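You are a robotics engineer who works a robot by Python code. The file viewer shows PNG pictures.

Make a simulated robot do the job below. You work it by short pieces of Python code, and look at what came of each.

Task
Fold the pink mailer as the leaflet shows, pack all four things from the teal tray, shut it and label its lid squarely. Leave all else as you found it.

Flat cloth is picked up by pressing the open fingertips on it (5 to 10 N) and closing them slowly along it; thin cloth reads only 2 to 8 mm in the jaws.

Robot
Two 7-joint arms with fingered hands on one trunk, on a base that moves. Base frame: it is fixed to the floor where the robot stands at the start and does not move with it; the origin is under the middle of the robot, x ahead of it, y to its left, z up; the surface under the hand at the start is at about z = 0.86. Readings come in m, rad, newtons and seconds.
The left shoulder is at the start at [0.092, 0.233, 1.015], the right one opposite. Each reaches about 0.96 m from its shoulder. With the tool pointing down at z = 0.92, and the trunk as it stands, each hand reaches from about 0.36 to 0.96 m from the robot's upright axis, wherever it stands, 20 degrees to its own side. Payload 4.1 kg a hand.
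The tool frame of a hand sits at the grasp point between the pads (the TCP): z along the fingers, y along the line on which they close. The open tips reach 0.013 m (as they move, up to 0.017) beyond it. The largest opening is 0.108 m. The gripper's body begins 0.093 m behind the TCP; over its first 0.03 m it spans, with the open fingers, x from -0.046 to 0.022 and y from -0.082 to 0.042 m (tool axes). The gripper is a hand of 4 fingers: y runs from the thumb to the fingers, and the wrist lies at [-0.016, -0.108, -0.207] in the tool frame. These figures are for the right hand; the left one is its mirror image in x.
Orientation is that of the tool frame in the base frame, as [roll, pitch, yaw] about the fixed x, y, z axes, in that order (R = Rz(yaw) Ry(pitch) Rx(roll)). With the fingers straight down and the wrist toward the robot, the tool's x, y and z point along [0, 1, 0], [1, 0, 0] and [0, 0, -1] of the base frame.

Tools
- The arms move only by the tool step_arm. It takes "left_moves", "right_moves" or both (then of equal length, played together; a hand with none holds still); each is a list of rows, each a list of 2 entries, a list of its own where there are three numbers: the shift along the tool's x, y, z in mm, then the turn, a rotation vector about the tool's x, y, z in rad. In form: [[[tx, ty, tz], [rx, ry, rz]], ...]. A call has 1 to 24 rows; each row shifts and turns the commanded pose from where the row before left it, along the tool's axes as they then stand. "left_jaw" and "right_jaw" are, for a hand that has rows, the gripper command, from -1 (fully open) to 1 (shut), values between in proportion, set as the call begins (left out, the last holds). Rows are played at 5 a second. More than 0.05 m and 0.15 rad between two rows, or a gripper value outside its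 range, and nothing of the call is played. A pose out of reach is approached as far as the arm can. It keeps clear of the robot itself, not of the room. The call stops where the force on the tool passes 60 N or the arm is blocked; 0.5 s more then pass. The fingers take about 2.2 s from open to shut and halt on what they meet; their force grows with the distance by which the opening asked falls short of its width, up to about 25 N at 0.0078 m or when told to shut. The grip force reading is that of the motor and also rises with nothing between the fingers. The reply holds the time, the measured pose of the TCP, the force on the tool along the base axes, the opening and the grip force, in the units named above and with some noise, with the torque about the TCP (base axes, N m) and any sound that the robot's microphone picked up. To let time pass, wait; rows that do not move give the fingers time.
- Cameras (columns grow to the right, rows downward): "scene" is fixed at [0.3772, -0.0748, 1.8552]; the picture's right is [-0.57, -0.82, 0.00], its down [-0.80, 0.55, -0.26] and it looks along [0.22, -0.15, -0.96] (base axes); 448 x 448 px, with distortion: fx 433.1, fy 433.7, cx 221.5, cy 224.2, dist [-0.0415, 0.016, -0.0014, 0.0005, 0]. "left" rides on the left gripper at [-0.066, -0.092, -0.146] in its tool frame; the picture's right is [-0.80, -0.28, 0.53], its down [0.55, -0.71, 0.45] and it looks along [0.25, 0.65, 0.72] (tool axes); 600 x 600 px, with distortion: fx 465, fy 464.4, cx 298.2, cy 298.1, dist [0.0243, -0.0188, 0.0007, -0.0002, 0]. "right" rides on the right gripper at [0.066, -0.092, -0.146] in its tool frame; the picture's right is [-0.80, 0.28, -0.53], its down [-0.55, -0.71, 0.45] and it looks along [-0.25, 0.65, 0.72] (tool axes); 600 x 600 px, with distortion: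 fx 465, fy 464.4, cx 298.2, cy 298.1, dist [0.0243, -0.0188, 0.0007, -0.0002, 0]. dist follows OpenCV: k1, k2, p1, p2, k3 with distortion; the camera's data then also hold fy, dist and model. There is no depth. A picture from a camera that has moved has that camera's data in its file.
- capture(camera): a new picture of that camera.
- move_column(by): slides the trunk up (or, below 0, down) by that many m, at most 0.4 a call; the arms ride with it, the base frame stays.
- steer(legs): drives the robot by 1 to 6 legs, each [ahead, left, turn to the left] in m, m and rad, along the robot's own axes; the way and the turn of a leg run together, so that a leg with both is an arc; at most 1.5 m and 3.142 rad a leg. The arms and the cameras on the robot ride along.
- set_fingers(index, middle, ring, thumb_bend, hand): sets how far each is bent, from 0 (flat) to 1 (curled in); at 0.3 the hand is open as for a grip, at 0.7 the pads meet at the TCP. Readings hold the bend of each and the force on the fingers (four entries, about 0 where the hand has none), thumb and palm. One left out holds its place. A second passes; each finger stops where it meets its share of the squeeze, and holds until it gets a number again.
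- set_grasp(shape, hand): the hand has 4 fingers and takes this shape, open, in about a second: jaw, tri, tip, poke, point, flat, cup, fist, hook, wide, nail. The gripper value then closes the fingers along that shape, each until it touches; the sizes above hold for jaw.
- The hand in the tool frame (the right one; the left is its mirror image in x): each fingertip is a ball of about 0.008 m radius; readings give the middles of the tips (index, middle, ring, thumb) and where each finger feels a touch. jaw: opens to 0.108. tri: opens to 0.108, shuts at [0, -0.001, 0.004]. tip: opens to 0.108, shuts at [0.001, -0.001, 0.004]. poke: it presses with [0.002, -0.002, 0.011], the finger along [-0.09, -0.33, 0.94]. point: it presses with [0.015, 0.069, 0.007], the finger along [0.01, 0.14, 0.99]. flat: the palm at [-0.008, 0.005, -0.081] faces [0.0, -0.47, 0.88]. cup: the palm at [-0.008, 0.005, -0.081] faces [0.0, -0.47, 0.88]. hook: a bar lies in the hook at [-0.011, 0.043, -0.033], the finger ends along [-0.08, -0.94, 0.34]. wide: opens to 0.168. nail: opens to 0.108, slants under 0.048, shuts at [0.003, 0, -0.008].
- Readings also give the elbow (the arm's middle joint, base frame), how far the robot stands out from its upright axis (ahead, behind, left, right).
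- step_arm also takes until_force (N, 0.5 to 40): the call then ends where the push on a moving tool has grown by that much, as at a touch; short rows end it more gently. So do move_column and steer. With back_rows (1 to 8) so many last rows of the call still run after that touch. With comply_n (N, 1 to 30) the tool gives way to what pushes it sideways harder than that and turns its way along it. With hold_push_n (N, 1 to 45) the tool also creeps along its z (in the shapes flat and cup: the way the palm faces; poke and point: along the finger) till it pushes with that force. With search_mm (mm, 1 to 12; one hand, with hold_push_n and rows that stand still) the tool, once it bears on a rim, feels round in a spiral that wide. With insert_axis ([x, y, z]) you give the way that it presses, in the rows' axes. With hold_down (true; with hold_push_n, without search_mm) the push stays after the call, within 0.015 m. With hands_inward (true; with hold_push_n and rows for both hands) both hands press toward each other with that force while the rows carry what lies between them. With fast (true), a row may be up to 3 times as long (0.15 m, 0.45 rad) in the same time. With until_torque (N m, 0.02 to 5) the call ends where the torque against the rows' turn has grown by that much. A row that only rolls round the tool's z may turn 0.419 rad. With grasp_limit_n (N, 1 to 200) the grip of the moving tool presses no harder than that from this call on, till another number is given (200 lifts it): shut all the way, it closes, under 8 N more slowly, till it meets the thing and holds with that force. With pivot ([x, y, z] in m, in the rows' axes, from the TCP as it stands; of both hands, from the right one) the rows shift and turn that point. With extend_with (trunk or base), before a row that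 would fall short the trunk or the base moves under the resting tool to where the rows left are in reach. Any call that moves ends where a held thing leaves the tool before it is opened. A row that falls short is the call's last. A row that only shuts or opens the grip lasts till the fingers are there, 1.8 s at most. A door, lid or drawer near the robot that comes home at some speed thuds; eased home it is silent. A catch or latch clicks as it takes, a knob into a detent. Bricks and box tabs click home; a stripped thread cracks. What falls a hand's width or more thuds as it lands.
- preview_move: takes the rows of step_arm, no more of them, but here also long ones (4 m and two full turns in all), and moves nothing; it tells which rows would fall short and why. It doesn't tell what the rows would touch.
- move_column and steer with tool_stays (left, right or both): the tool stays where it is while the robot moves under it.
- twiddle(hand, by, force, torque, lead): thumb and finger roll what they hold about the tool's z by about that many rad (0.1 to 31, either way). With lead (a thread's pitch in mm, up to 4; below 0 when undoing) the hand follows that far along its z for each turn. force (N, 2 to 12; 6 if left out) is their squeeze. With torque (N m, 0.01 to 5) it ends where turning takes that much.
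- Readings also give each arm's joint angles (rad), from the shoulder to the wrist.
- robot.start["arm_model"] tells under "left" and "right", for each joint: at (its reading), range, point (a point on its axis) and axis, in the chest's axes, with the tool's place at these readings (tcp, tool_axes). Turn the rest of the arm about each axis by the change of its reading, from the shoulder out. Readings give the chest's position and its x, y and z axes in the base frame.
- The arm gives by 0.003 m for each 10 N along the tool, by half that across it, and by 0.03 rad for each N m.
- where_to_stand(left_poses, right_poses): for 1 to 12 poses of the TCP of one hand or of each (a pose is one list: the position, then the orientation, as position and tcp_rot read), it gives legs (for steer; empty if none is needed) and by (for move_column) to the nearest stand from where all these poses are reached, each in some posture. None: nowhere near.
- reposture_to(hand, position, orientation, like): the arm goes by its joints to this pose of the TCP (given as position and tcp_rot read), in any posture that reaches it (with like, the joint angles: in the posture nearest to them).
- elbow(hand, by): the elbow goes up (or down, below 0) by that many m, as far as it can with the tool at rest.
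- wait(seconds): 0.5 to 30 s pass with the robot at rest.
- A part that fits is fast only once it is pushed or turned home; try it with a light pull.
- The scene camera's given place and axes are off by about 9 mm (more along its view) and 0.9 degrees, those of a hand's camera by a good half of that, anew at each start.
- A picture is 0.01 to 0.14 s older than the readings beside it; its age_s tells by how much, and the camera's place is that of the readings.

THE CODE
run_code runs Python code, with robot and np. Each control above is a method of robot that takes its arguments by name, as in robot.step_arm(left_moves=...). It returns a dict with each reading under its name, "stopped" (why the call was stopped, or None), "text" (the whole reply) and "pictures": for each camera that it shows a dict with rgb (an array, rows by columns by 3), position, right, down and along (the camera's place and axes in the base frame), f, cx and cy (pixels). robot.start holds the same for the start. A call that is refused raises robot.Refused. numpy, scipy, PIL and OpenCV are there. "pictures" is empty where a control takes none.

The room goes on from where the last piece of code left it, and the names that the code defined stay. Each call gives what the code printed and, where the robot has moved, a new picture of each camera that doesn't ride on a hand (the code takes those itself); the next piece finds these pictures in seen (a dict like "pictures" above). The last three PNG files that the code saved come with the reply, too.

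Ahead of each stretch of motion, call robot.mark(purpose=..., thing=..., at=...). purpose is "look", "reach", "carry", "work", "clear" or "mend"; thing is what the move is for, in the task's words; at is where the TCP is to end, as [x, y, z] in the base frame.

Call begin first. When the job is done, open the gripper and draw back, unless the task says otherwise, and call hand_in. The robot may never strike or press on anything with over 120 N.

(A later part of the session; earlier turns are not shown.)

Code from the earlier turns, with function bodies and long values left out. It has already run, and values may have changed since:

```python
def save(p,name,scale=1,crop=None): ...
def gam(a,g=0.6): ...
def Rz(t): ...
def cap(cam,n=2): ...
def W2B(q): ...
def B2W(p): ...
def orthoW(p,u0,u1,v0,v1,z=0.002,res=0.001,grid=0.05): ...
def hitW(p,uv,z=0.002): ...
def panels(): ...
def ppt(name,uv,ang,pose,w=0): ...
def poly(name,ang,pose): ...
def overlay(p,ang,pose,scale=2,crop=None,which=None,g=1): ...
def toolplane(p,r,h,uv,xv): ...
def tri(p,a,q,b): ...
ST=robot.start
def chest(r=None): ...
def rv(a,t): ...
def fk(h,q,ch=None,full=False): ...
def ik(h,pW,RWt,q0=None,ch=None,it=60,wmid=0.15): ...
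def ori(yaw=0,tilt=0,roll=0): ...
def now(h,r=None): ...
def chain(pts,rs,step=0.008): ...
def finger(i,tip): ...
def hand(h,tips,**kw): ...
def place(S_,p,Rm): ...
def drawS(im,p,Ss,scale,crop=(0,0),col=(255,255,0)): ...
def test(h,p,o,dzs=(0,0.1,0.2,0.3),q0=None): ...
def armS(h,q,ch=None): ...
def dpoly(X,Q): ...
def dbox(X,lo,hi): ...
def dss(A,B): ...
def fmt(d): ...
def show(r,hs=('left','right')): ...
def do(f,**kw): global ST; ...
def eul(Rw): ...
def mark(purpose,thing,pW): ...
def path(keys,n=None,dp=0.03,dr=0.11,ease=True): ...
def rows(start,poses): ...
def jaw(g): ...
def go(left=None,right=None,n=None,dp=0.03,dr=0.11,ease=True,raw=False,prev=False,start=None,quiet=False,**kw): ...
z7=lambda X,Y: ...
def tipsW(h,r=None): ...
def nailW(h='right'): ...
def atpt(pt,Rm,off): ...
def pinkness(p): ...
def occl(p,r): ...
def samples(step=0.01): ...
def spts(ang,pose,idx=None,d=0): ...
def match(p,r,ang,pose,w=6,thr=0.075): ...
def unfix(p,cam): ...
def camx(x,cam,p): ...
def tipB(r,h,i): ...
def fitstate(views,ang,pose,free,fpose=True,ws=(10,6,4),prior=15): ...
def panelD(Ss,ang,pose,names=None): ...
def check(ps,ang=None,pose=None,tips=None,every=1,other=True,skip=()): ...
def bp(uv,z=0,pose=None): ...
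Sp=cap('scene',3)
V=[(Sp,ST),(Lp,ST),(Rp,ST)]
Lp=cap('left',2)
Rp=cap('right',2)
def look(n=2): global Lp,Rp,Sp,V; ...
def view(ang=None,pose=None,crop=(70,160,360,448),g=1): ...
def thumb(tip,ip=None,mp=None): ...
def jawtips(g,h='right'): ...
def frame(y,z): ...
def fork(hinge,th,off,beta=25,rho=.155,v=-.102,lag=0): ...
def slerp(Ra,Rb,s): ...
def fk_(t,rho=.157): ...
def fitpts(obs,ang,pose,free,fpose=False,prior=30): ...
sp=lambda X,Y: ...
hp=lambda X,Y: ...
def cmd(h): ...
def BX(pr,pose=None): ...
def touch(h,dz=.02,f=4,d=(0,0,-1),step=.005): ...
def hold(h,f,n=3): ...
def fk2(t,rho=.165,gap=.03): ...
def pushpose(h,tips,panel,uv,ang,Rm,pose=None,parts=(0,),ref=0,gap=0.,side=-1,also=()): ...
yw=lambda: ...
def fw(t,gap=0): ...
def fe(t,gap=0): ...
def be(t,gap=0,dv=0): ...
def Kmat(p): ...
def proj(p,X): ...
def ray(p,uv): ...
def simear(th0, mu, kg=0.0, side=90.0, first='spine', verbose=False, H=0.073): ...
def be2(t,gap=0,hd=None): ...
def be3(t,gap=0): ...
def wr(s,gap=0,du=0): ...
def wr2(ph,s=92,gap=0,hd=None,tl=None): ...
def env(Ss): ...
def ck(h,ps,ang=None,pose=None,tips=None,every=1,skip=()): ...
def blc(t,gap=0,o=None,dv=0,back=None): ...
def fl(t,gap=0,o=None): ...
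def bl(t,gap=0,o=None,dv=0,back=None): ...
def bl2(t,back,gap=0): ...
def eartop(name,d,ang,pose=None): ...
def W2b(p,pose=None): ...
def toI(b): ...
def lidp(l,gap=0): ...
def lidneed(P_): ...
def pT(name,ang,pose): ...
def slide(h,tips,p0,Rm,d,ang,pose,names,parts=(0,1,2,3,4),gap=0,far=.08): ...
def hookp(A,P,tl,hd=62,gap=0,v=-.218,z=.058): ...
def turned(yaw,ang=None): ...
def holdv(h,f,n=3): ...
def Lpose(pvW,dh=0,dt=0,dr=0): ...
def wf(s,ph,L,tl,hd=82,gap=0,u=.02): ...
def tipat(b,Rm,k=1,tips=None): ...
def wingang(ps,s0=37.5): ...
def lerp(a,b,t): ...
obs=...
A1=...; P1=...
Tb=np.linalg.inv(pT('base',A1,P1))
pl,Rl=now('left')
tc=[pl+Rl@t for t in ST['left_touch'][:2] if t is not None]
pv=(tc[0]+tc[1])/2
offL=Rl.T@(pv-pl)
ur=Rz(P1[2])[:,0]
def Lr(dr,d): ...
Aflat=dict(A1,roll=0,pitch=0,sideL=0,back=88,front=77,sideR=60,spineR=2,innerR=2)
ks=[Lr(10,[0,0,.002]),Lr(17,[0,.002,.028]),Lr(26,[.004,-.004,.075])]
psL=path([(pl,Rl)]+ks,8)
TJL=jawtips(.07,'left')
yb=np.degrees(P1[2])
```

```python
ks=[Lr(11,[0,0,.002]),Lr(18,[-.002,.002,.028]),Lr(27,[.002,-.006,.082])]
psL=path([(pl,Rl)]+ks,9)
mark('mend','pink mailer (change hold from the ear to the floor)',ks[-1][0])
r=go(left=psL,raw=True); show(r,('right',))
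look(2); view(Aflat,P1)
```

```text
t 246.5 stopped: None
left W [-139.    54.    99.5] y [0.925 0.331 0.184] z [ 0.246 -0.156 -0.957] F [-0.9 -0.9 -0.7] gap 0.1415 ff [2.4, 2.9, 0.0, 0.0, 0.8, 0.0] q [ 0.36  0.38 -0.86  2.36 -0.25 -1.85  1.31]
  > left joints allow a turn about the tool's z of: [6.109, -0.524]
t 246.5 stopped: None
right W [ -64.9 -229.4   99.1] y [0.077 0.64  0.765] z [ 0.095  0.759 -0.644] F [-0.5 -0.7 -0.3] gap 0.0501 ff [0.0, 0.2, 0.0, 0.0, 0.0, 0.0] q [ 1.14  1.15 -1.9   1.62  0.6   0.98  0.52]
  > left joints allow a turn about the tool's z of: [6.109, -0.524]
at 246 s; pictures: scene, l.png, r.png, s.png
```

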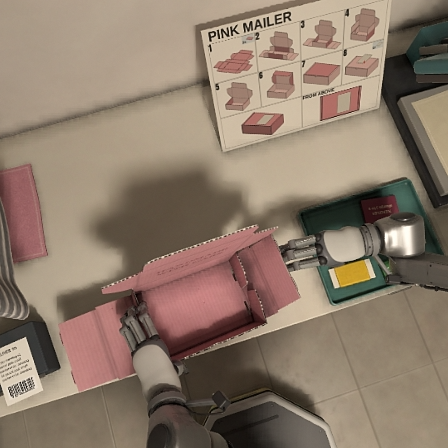

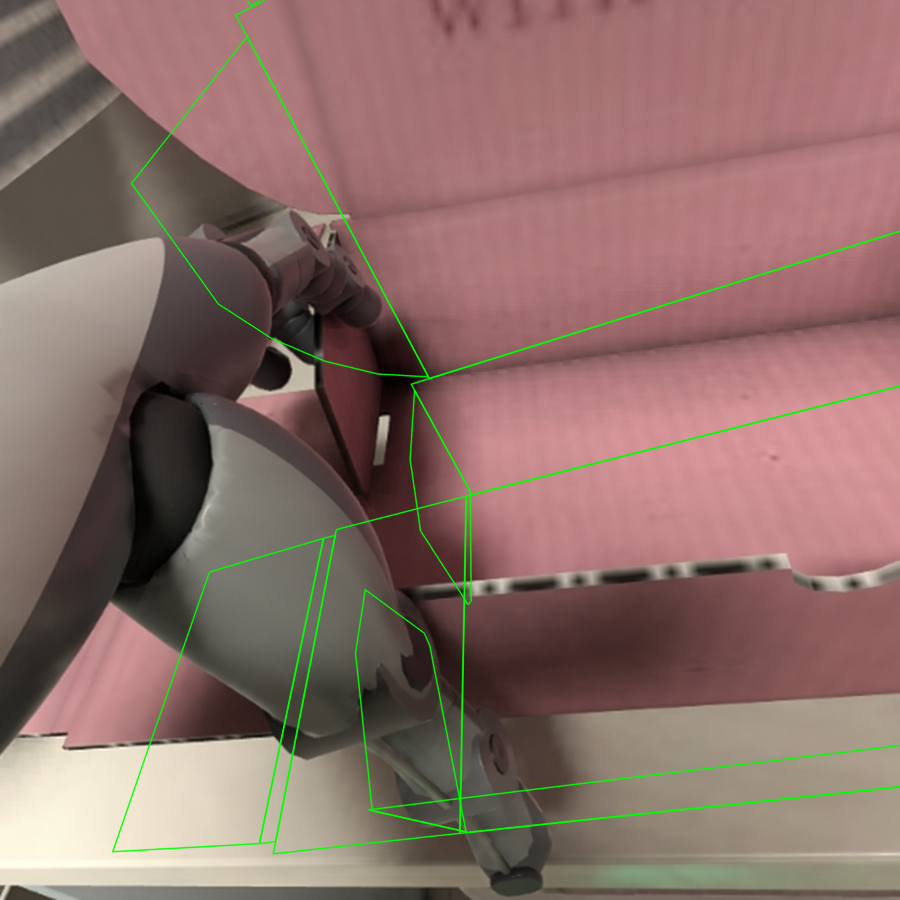

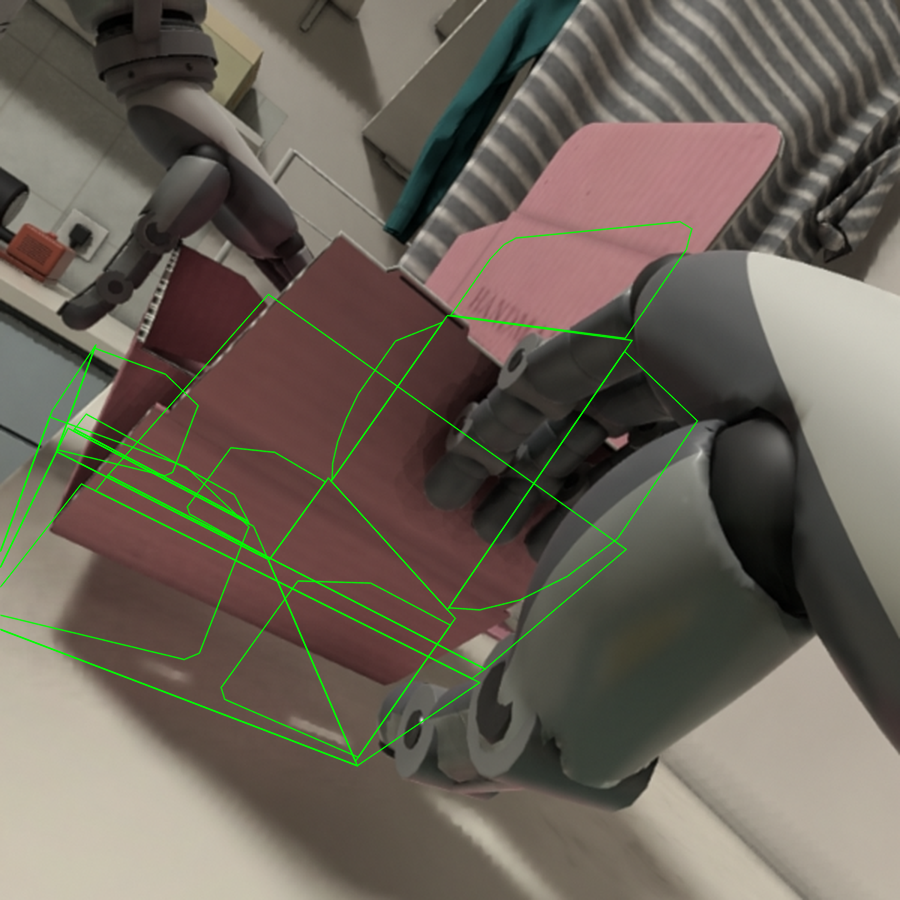

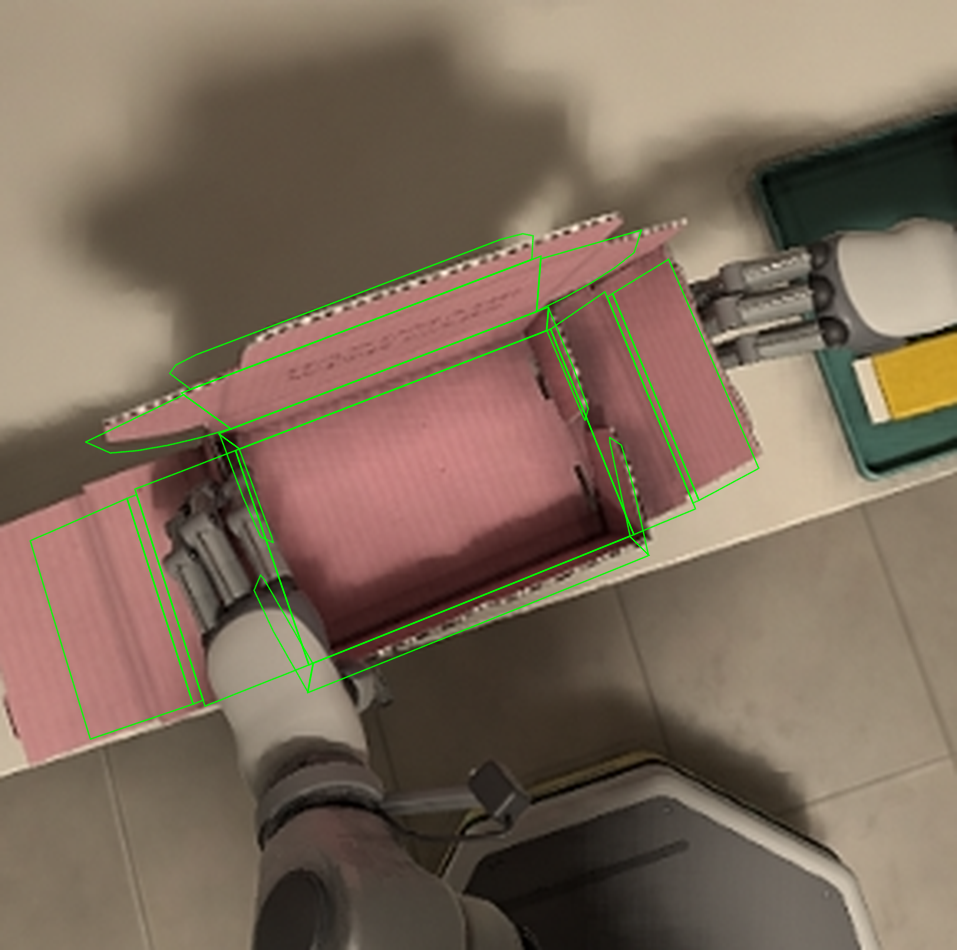

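```python
pl2,Rl2=now('left'); print([None if t is None else (pl2+Rl2@t)*1e3 for t in ST['left_touch']], ST['left_fingertips'])
R3=Rz(np.radians(-7))@rv(Rz(P1[2])[:,1],np.radians(5))@rv(ur,np.radians(31))@Rl
k=atpt(pv+[0,0,.004],R3,offL); ps=path([(pl2,Rl2),k],7); ck('left',ps[-2:],Aflat,P1)
mark('mend','pink mailer (set it down and free the ear)',k[0])
r=go(left=ps,raw=True); show(r,('right',)); print(r['left_touch'])
look(2); view(Aflat,P1)
```

```text
[array([-61.8242,  84.6953, 147.9585]), array([-59.419 ,  92.1263, 131.6829]), None, array([-179.3027,   48.3442,  147.2432])] [[-0.0093, 0.0922, -0.0208], [0.0102, 0.0935, -0.0194], [0.028, 0.092, -0.0232], [0.0069, -0.0609, 0.0015]]
0 [-145   72   35] e0 m0.23 table 27 [idx:earBL -2] [mid:earBL 5] [thb:front 1] [thb:earFL 5] LR 252
1 [-146   74   27] e0 m0.24 table 23 [idx:earBL -4] [mid:earBL 6] [thb:front -0] [thb:earFL 2] LR 253
t 248.2 stopped: None
left W [-143.8   78.    26.8] y [0.973 0.198 0.12 ] z [ 0.144 -0.113 -0.983] F [0.2 1.2 0.4] gap 0.1404 ff [0.6, 1.0, 0.0, 0.1, 0.3, 0.0] q [ 0.27  0.5  -0.87  2.28 -0.15 -1.64  1.24]
  > left joints allow a turn about the tool's z of: [5.934, -0.873]
t 248.2 stopped: None
right W [ -64.8 -229.2   99.2] y [0.077 0.64  0.765] z [ 0.095  0.759 -0.644] F [-0.9 -1.  -0.2] gap 0.0501 ff [0.0, 0.3, 0.1, 0.1, 0.1, 0.0] q [ 1.14  1.15 -1.9   1.61  0.6   0.98  0.52]
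  > left joints allow a turn about the tool's z of: [5.934, -0.873]
[[-0.0019, 0.0932, -0.0263], [0.0019, 0.0923, -0.0182], None, [-0.0029, -0.0312, -0.0538]]
at 248 s; pictures: scene, l.png, r.png, s.png
```

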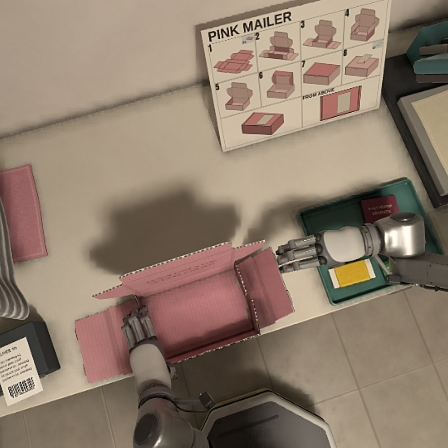

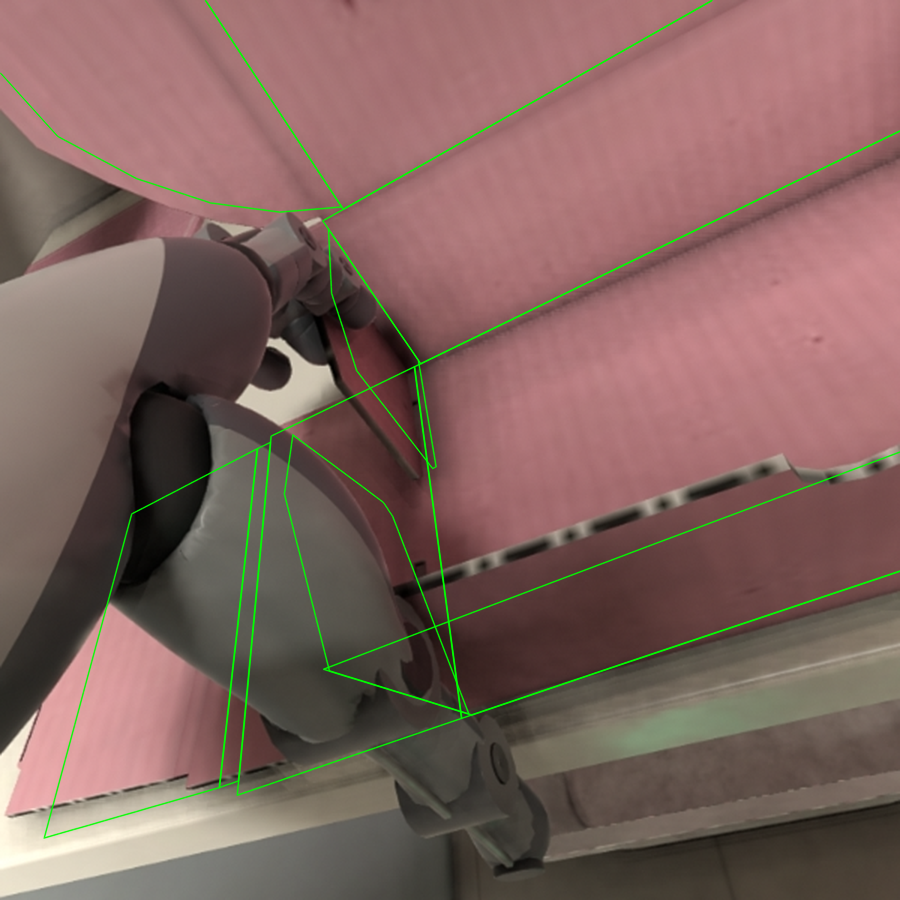

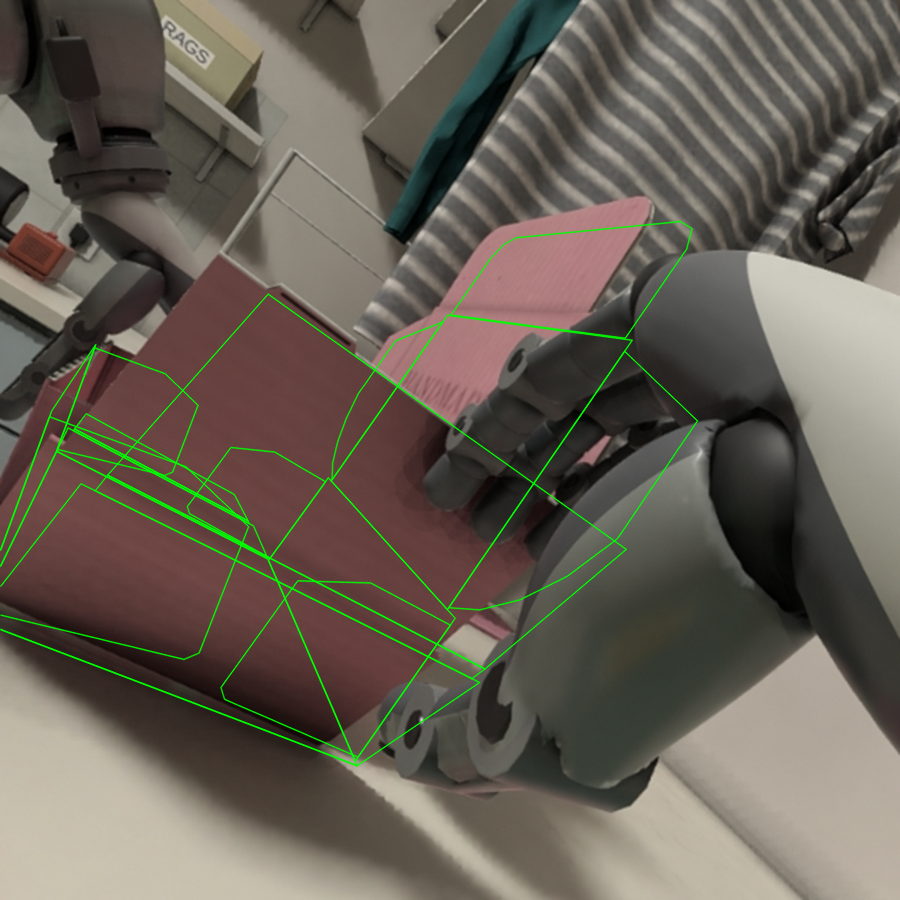

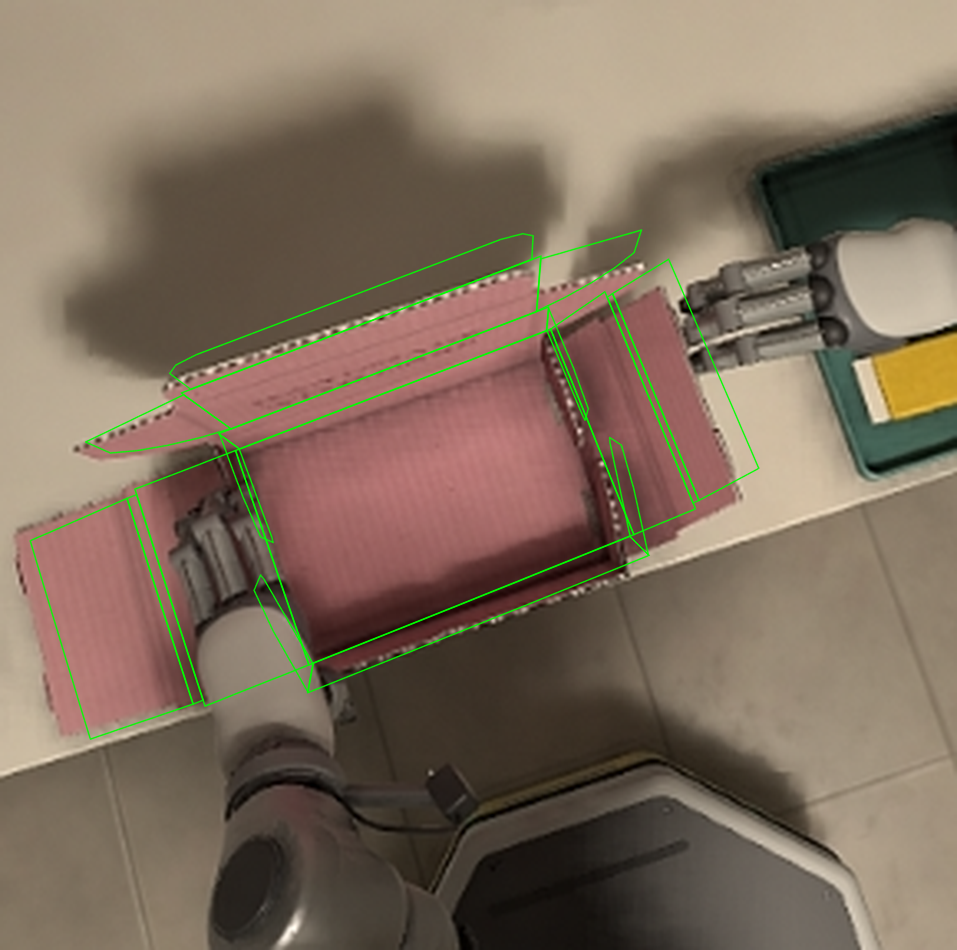

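```python
obs=[(Lp,'back',(.148,.1055),hp(325,217)),(Lp,'earBL',(.1297,.183),hp(337,380)),(Lp,'earBL',(.0815,.183),hp(418,480)),(Lp,'front',(-.1465,.013),hp(786,460)),(Lp,'innerL',(-.0686,.2675),hp(8,815)),(Lp,'sideL',(-.076,.19),hp(188,790)),
(Rp,'innerR',(-.0686,-.2675),hp(221,253)),(Rp,'base',(.076,-.117),hp(322,743)),(Rp,'sideR',(-.076,-.19),hp(51,437)),(Rp,'sideR',(.076,-.19),hp(458,622)),(Rp,'tuck',(.354,-.094),hp(650,200)),
(Sp,'innerR',(-.0686,-.2675),sp(742,496)),(Sp,'innerR',(.0686,-.2675),sp(661,288)),(Sp,'innerL',(.0686,.2675),sp(16,530)),(Sp,'innerL',(-.0686,.2675),sp(62,736)),(Sp,'dustL',(.2629,.169),sp(75,449)),(Sp,'dustR',(.2629,-.169),sp(643,266)),(Sp,'front',(-.1465,-.114),sp(627,573)),(Sp,'back',(.1445,-.114),sp(547,337)),(Sp,'back',(.1445,.114),sp(214,442)),(Sp,'sideR',(-.076,-.19),sp(676,535))]
A1,P1=fitpts(obs,dict(A1,back=88,lid=1,roll=-2,sideL=0,pitch=.1,front=85,sideR=62),[-.095,-.015,0],['roll','pitch','sideL','back','lid','front','earBL','sideR','innerR'],fpose=True)
view(A1,P1)
Tb=np.linalg.inv(pT('base',A1,P1))
for nm,uv in (('dustR',(.2114,-.169)),('dustR',(.158,-.125)),('innerR',(.0686,-.2675)),('innerR',(.072,-.197))): print(nm,((Tb@np.r_[ppt(nm,uv,A1,P1),1])[:3]*1e3).round(1))
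```

```text
res [-0.2  0.3  0.6  1.5 -0.4 -0.5 -0.4  0.6 -0.   0.4 -0.2 -0.4 -0.1 -0.8  1.7  0.5  0.5 -0.8 -2.7  6.5  1.9  0.1 -0.1  1.1  0.5 -2.  -0.5  0.9  0.4
 -0.7  0.3  0.4  0.8  0.1  0.9 -1.  -0.3 -2.2 -1.8 -0.4  0.1  0.9] pose [-93.2 -13.2] 1.07 {'roll': np.float64(-0.4), 'pitch': np.float64(0.9), 'sideL': np.float64(-0.3), 'back': np.float64(91.4), 'lid': np.float64(-0.1), 'front': np.float64(81.7), 'earBL': np.float64(94.8), 'sideR': np.float64(63.3), 'innerR': np.float64(-3.4)}
dustR [  72.7 -169.   135.4]
dustR [  73.9 -125.    82. ]
innerR [  68.6 -184.8  134.3]
innerR [  72.  -152.6   71.6]
at 248 s; pictures: l.png, r.png, s.png
```

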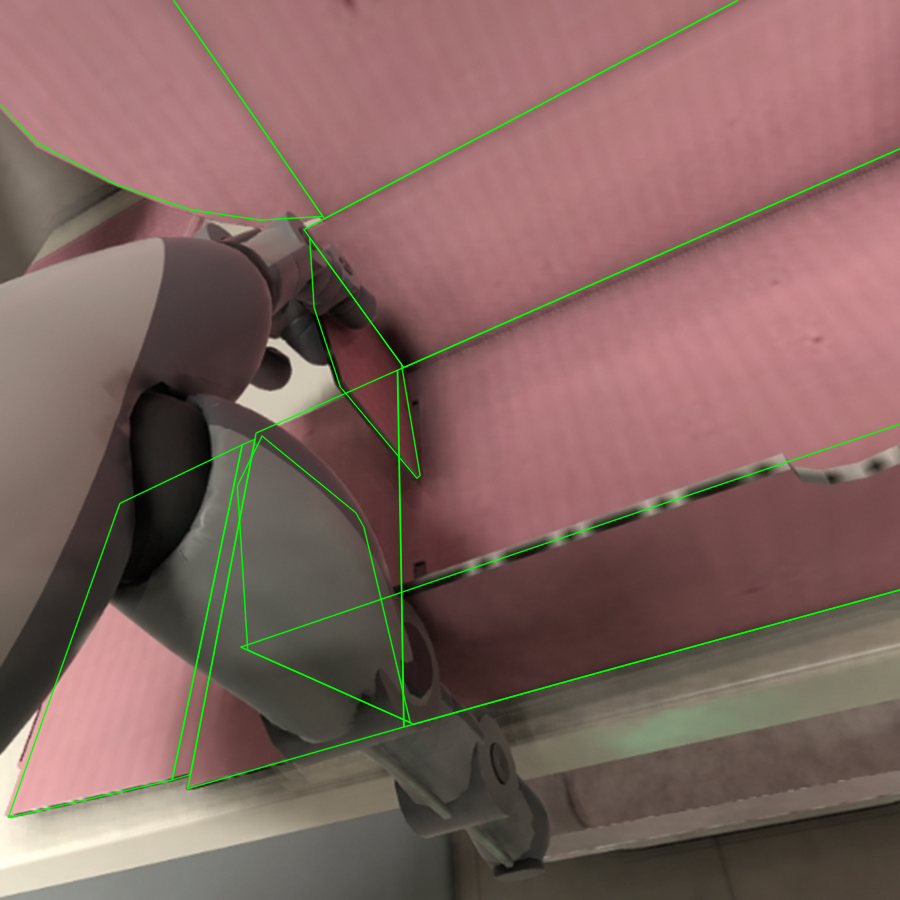

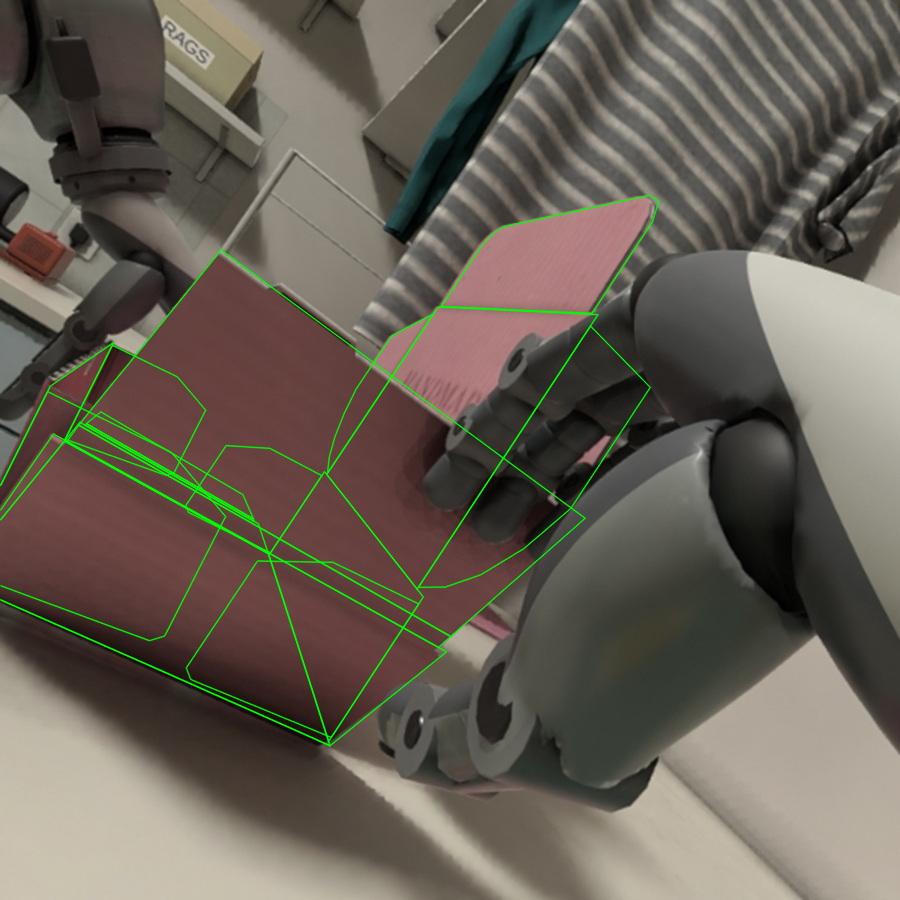

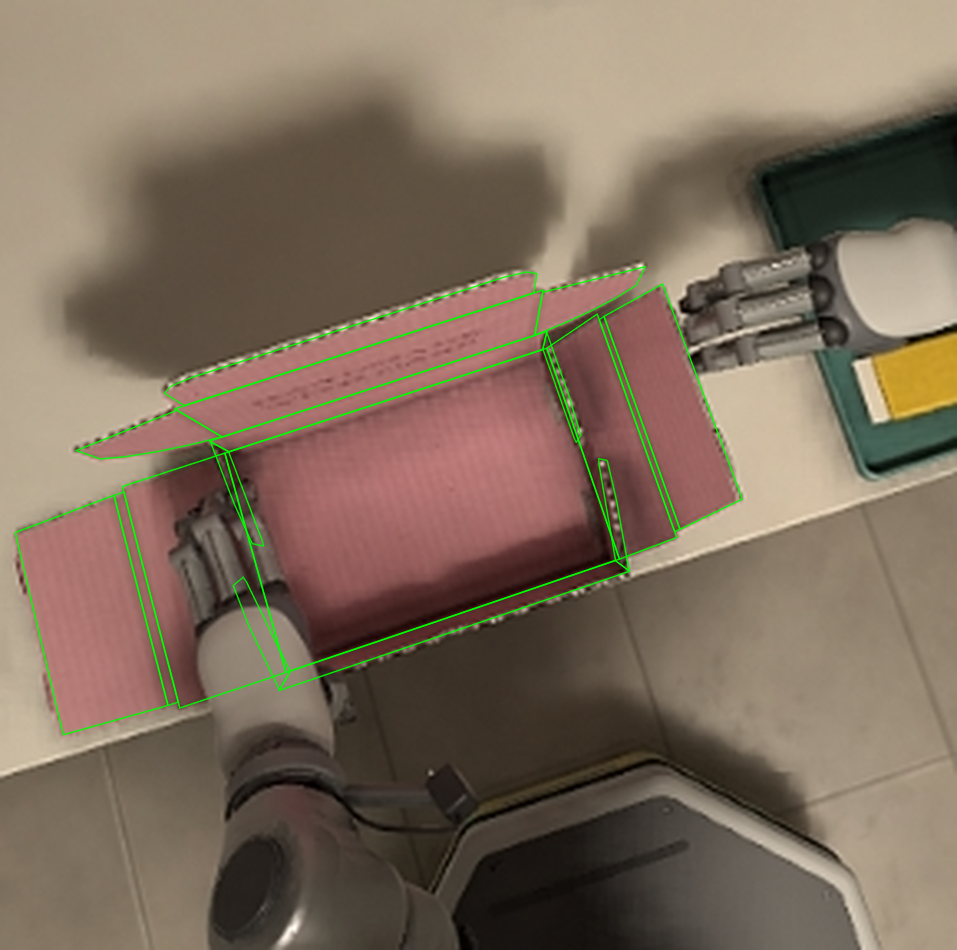

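```python
pl,Rl=now('left'); tc=[pl+Rl@t for t in ST['left_touch'][:2]]; pv=(tc[0]+tc[1])/2; offL=Rl.T@(pv-pl); ur=Rz(P1[2])[:,0]
R4=Rz(np.radians(-3))@rv(ur,np.radians(8))@Rl
ps=[atpt(pv,lerp((pl,Rl),(pl,R4),.5)[1],offL),atpt(pv+[0,0,.001],R4,offL),atpt(pv+[-.002,0,.008],R4,offL),atpt(pv+[-.004,0,.02],R4,offL)]
ck('left',ps,dict(A1,roll=0,pitch=0),P1)
r=go(left=ps,raw=True); print(r['left_touch'])
look(2); view(A1,P1)
```

```text
0 [-144   83   25] e0 m0.25 table 18 [idx:earBL -1] [mid:earBL 1] [thb:front 1] [thb:earFL 9] LR 253
1 [-145   87   25] e0 m0.26 table 19 [idx:earBL -1] [mid:earBL 1] [thb:front 1] [thb:earFL 7] LR 253
2 [-147   87   32] e0 m0.24 table 24 [idx:earBL -1] [mid:earBL 2] [thb:front 5] [thb:earFL 10] LR 255
3 [-149   87   44] e0 m0.21 table 34 [idx:earBL 5] [mid:earBL 5] [thb:front 9] LR 258
t 249.4 stopped: None
left W [-152.1   85.4   47.1] y [0.981 0.127 0.148] z [ 0.147  0.02  -0.989] F [ 0.8  1.  -0.5] gap 0.1403 ff [0.7, 1.1, 0.1, 0.0, 0.5, 0.0] q [ 0.33  0.51 -0.92  2.32 -0.17 -1.77  1.16]
  > left joints allow a turn about the tool's z of: [5.76, -0.873]
[[-0.0015, 0.091, -0.029], [0.0025, 0.0924, -0.018], None, [-0.0017, -0.031, -0.0523]]
at 249 s; pictures: scene, l.png, r.png, s.png
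```

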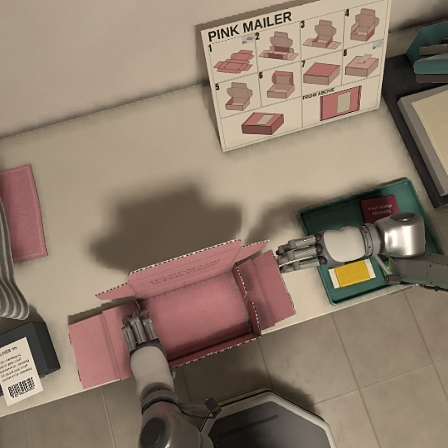

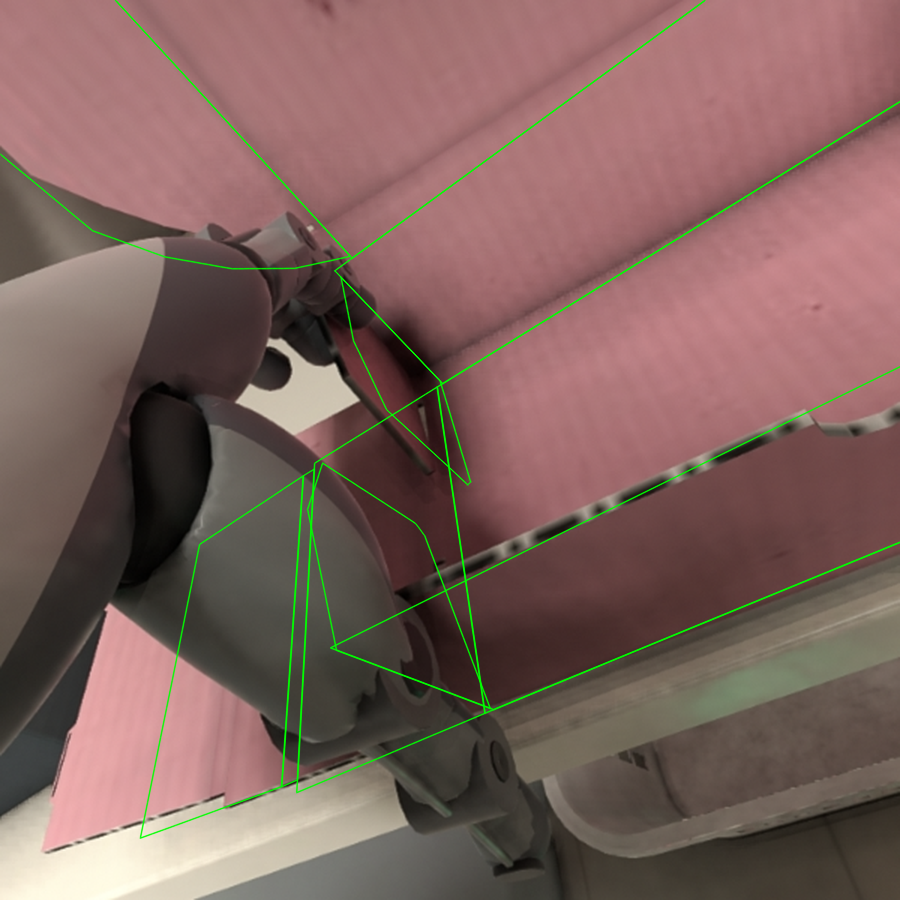

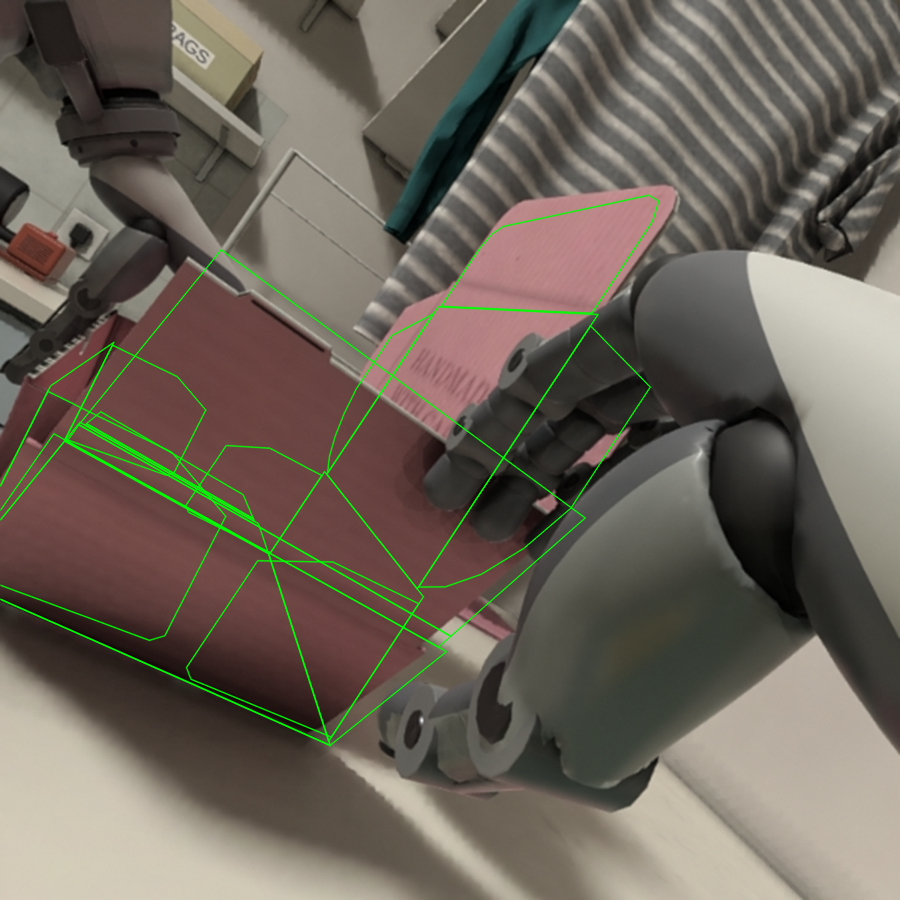

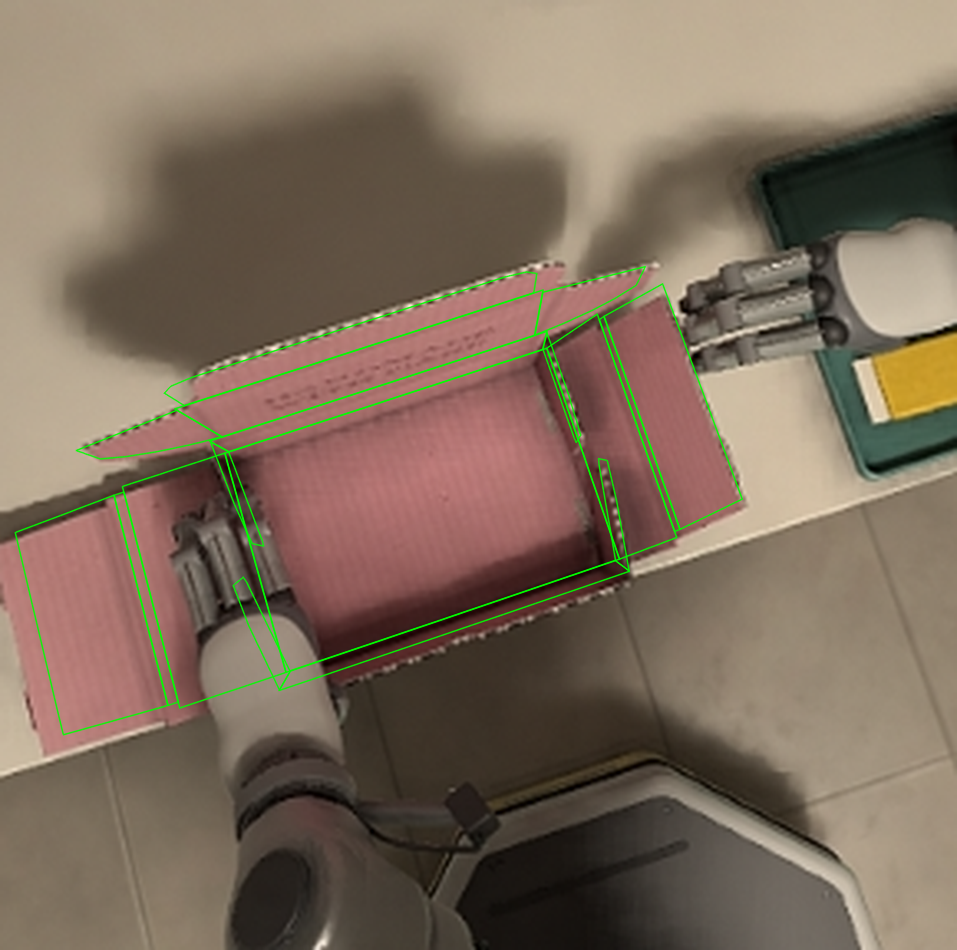

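```python
r=do(robot.set_fingers,hand='left',index=0.0); show(r,('left','right')); print(r['left_touch'],r['left_fingertips'],r['left_bend'])
look(2); view(A1,P1)
```

```text
t 250.5 stopped: None
left W [-152.    85.    47.5] y [0.981 0.127 0.148] z [ 0.147  0.02  -0.989] F [-0.9  0.2  0.6] gap 0.1519 ff [0.0, 0.3, 0.0, 0.0, 0.2, 0.0] q [ 0.33  0.51 -0.92  2.32 -0.17 -1.77  1.16]
right W [ -64.9 -229.3   99.4] y [0.077 0.64  0.765] z [ 0.095  0.759 -0.644] F [-0.4 -1.2  0.4] gap 0.0505 ff [0.0, 0.6, 0.1, 0.0, 0.0, 0.0] q [ 1.14  1.15 -1.9   1.61  0.6   0.98  0.52]
[None, [0.0034, 0.0946, -0.0119], None, None] [[-0.0109, 0.1038, -0.0305], [0.008, 0.0921, -0.0191], [0.028, 0.092, -0.0232], [0.0072, -0.0593, 0.0036]] [0.0, 0.14, 0.1, 0.3]
at 251 s; pictures: scene, l.png, r.png, s.png
```

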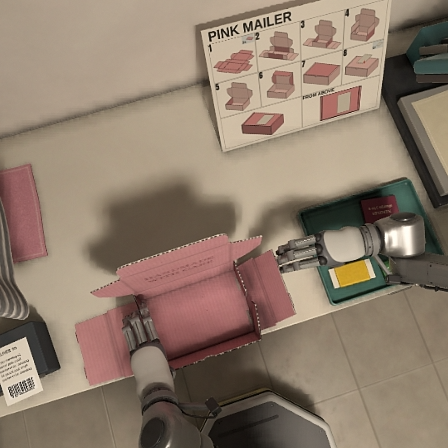

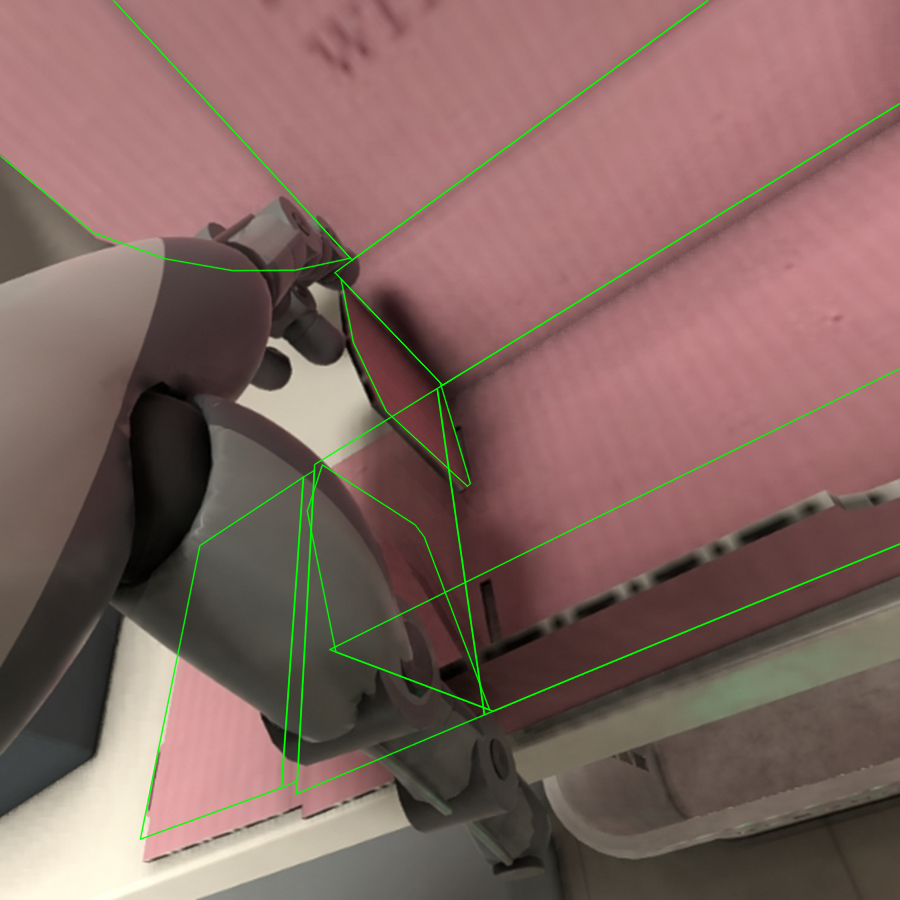

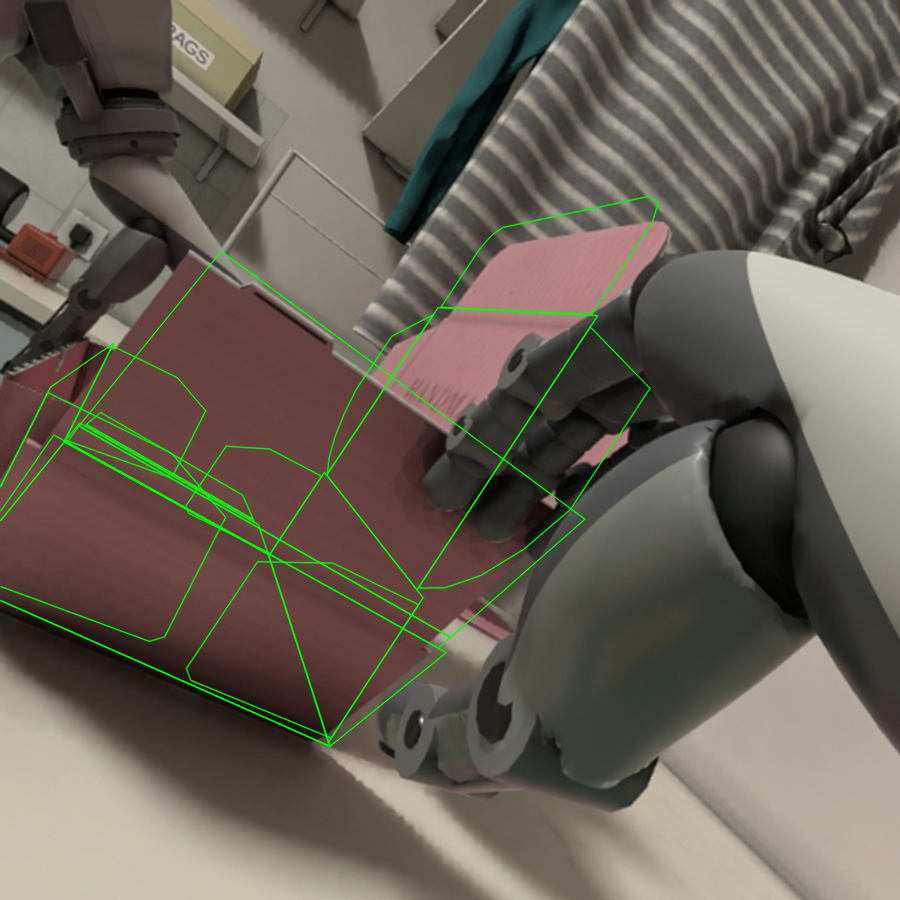

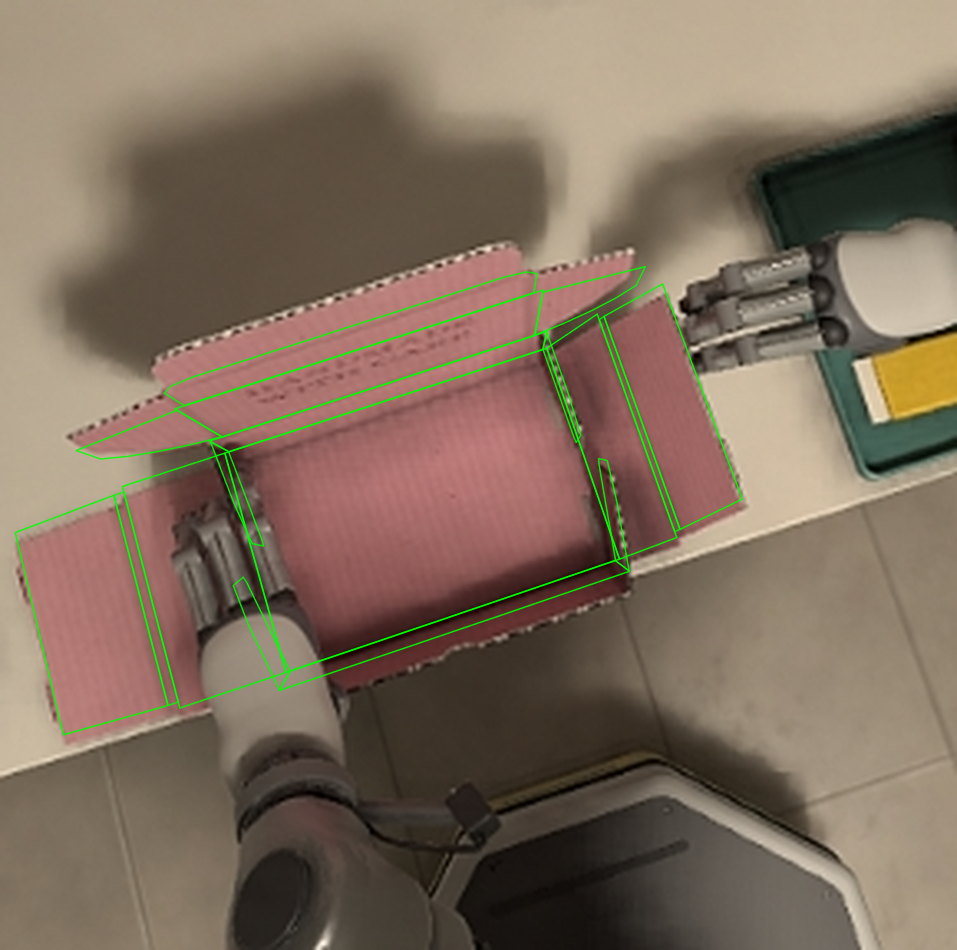

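```python
pl,Rl=now('left'); Rm=ori(-5,3,0)
ps=path([(pl,Rl),(pl+[-.004,.001,.03],lerp((pl,Rl),(pl,Rm),.3)[1]),(pl+[-.002,-.012,.062],Rm)],5)
mark('reach','pink mailer (floor, to hold it)',bp((-.006,.045),.012,P1))
r=go(left=ps,raw=True); show(r,('right',))
look(2)
A1,P1=fitstate(V,dict(A1,roll=0,pitch=0,sideL=0,back=85,lid=0,front=74,sideR=62,spineR=2,innerR=2,earBL=90,earFR=84),[-.099,-.014,np.radians(1.5)],['back','lid','front','sideR','innerR','earFR','earBR','earBL','earFL'],ws=(8,5,3),prior=4)
view(A1,P1)
```

```text
t 252.0 stopped: None
left W [-153.    71.8  108.7] y [ 0.995 -0.085  0.054] z [ 0.053 -0.006 -0.999] F [-0.2 -0.1  0.7] gap 0.152 ff [0.1, 0.0, 0.0, 0.0, 0.0, 0.0] q [ 0.47  0.53 -0.79  2.44  0.17 -1.88  1.01]
  > left joints allow a turn about the tool's z of: [4.887, -0.175]
t 252.0 stopped: None
right W [ -64.8 -229.2   99.1] y [0.077 0.64  0.765] z [ 0.095  0.759 -0.644] F [ 0.1 -0.3  0.6] gap 0.0505 ff [0.0, 0.4, 0.0, 0.0, 0.0, 0.1] q [ 1.14  1.15 -1.9   1.62  0.6   0.98  0.52]
  > left joints allow a turn about the tool's z of: [4.887, -0.175]
n [157, 34, 69] pose [-98.5 -11. ] 1.4 {'back': '83.5±0.5', 'lid': '-0.8±0.7', 'front': '73.2±0.3', 'sideR': '60.9±1.0', 'innerR': '0.4±2.2', 'earFR': '84.7±3.3', 'earBR': '91.3±1.5', 'earBL': '95.6±1.9', 'earFL': '80.8±4.0'}
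at 252 s; pictures: scene, l.png, r.png, s.png
```

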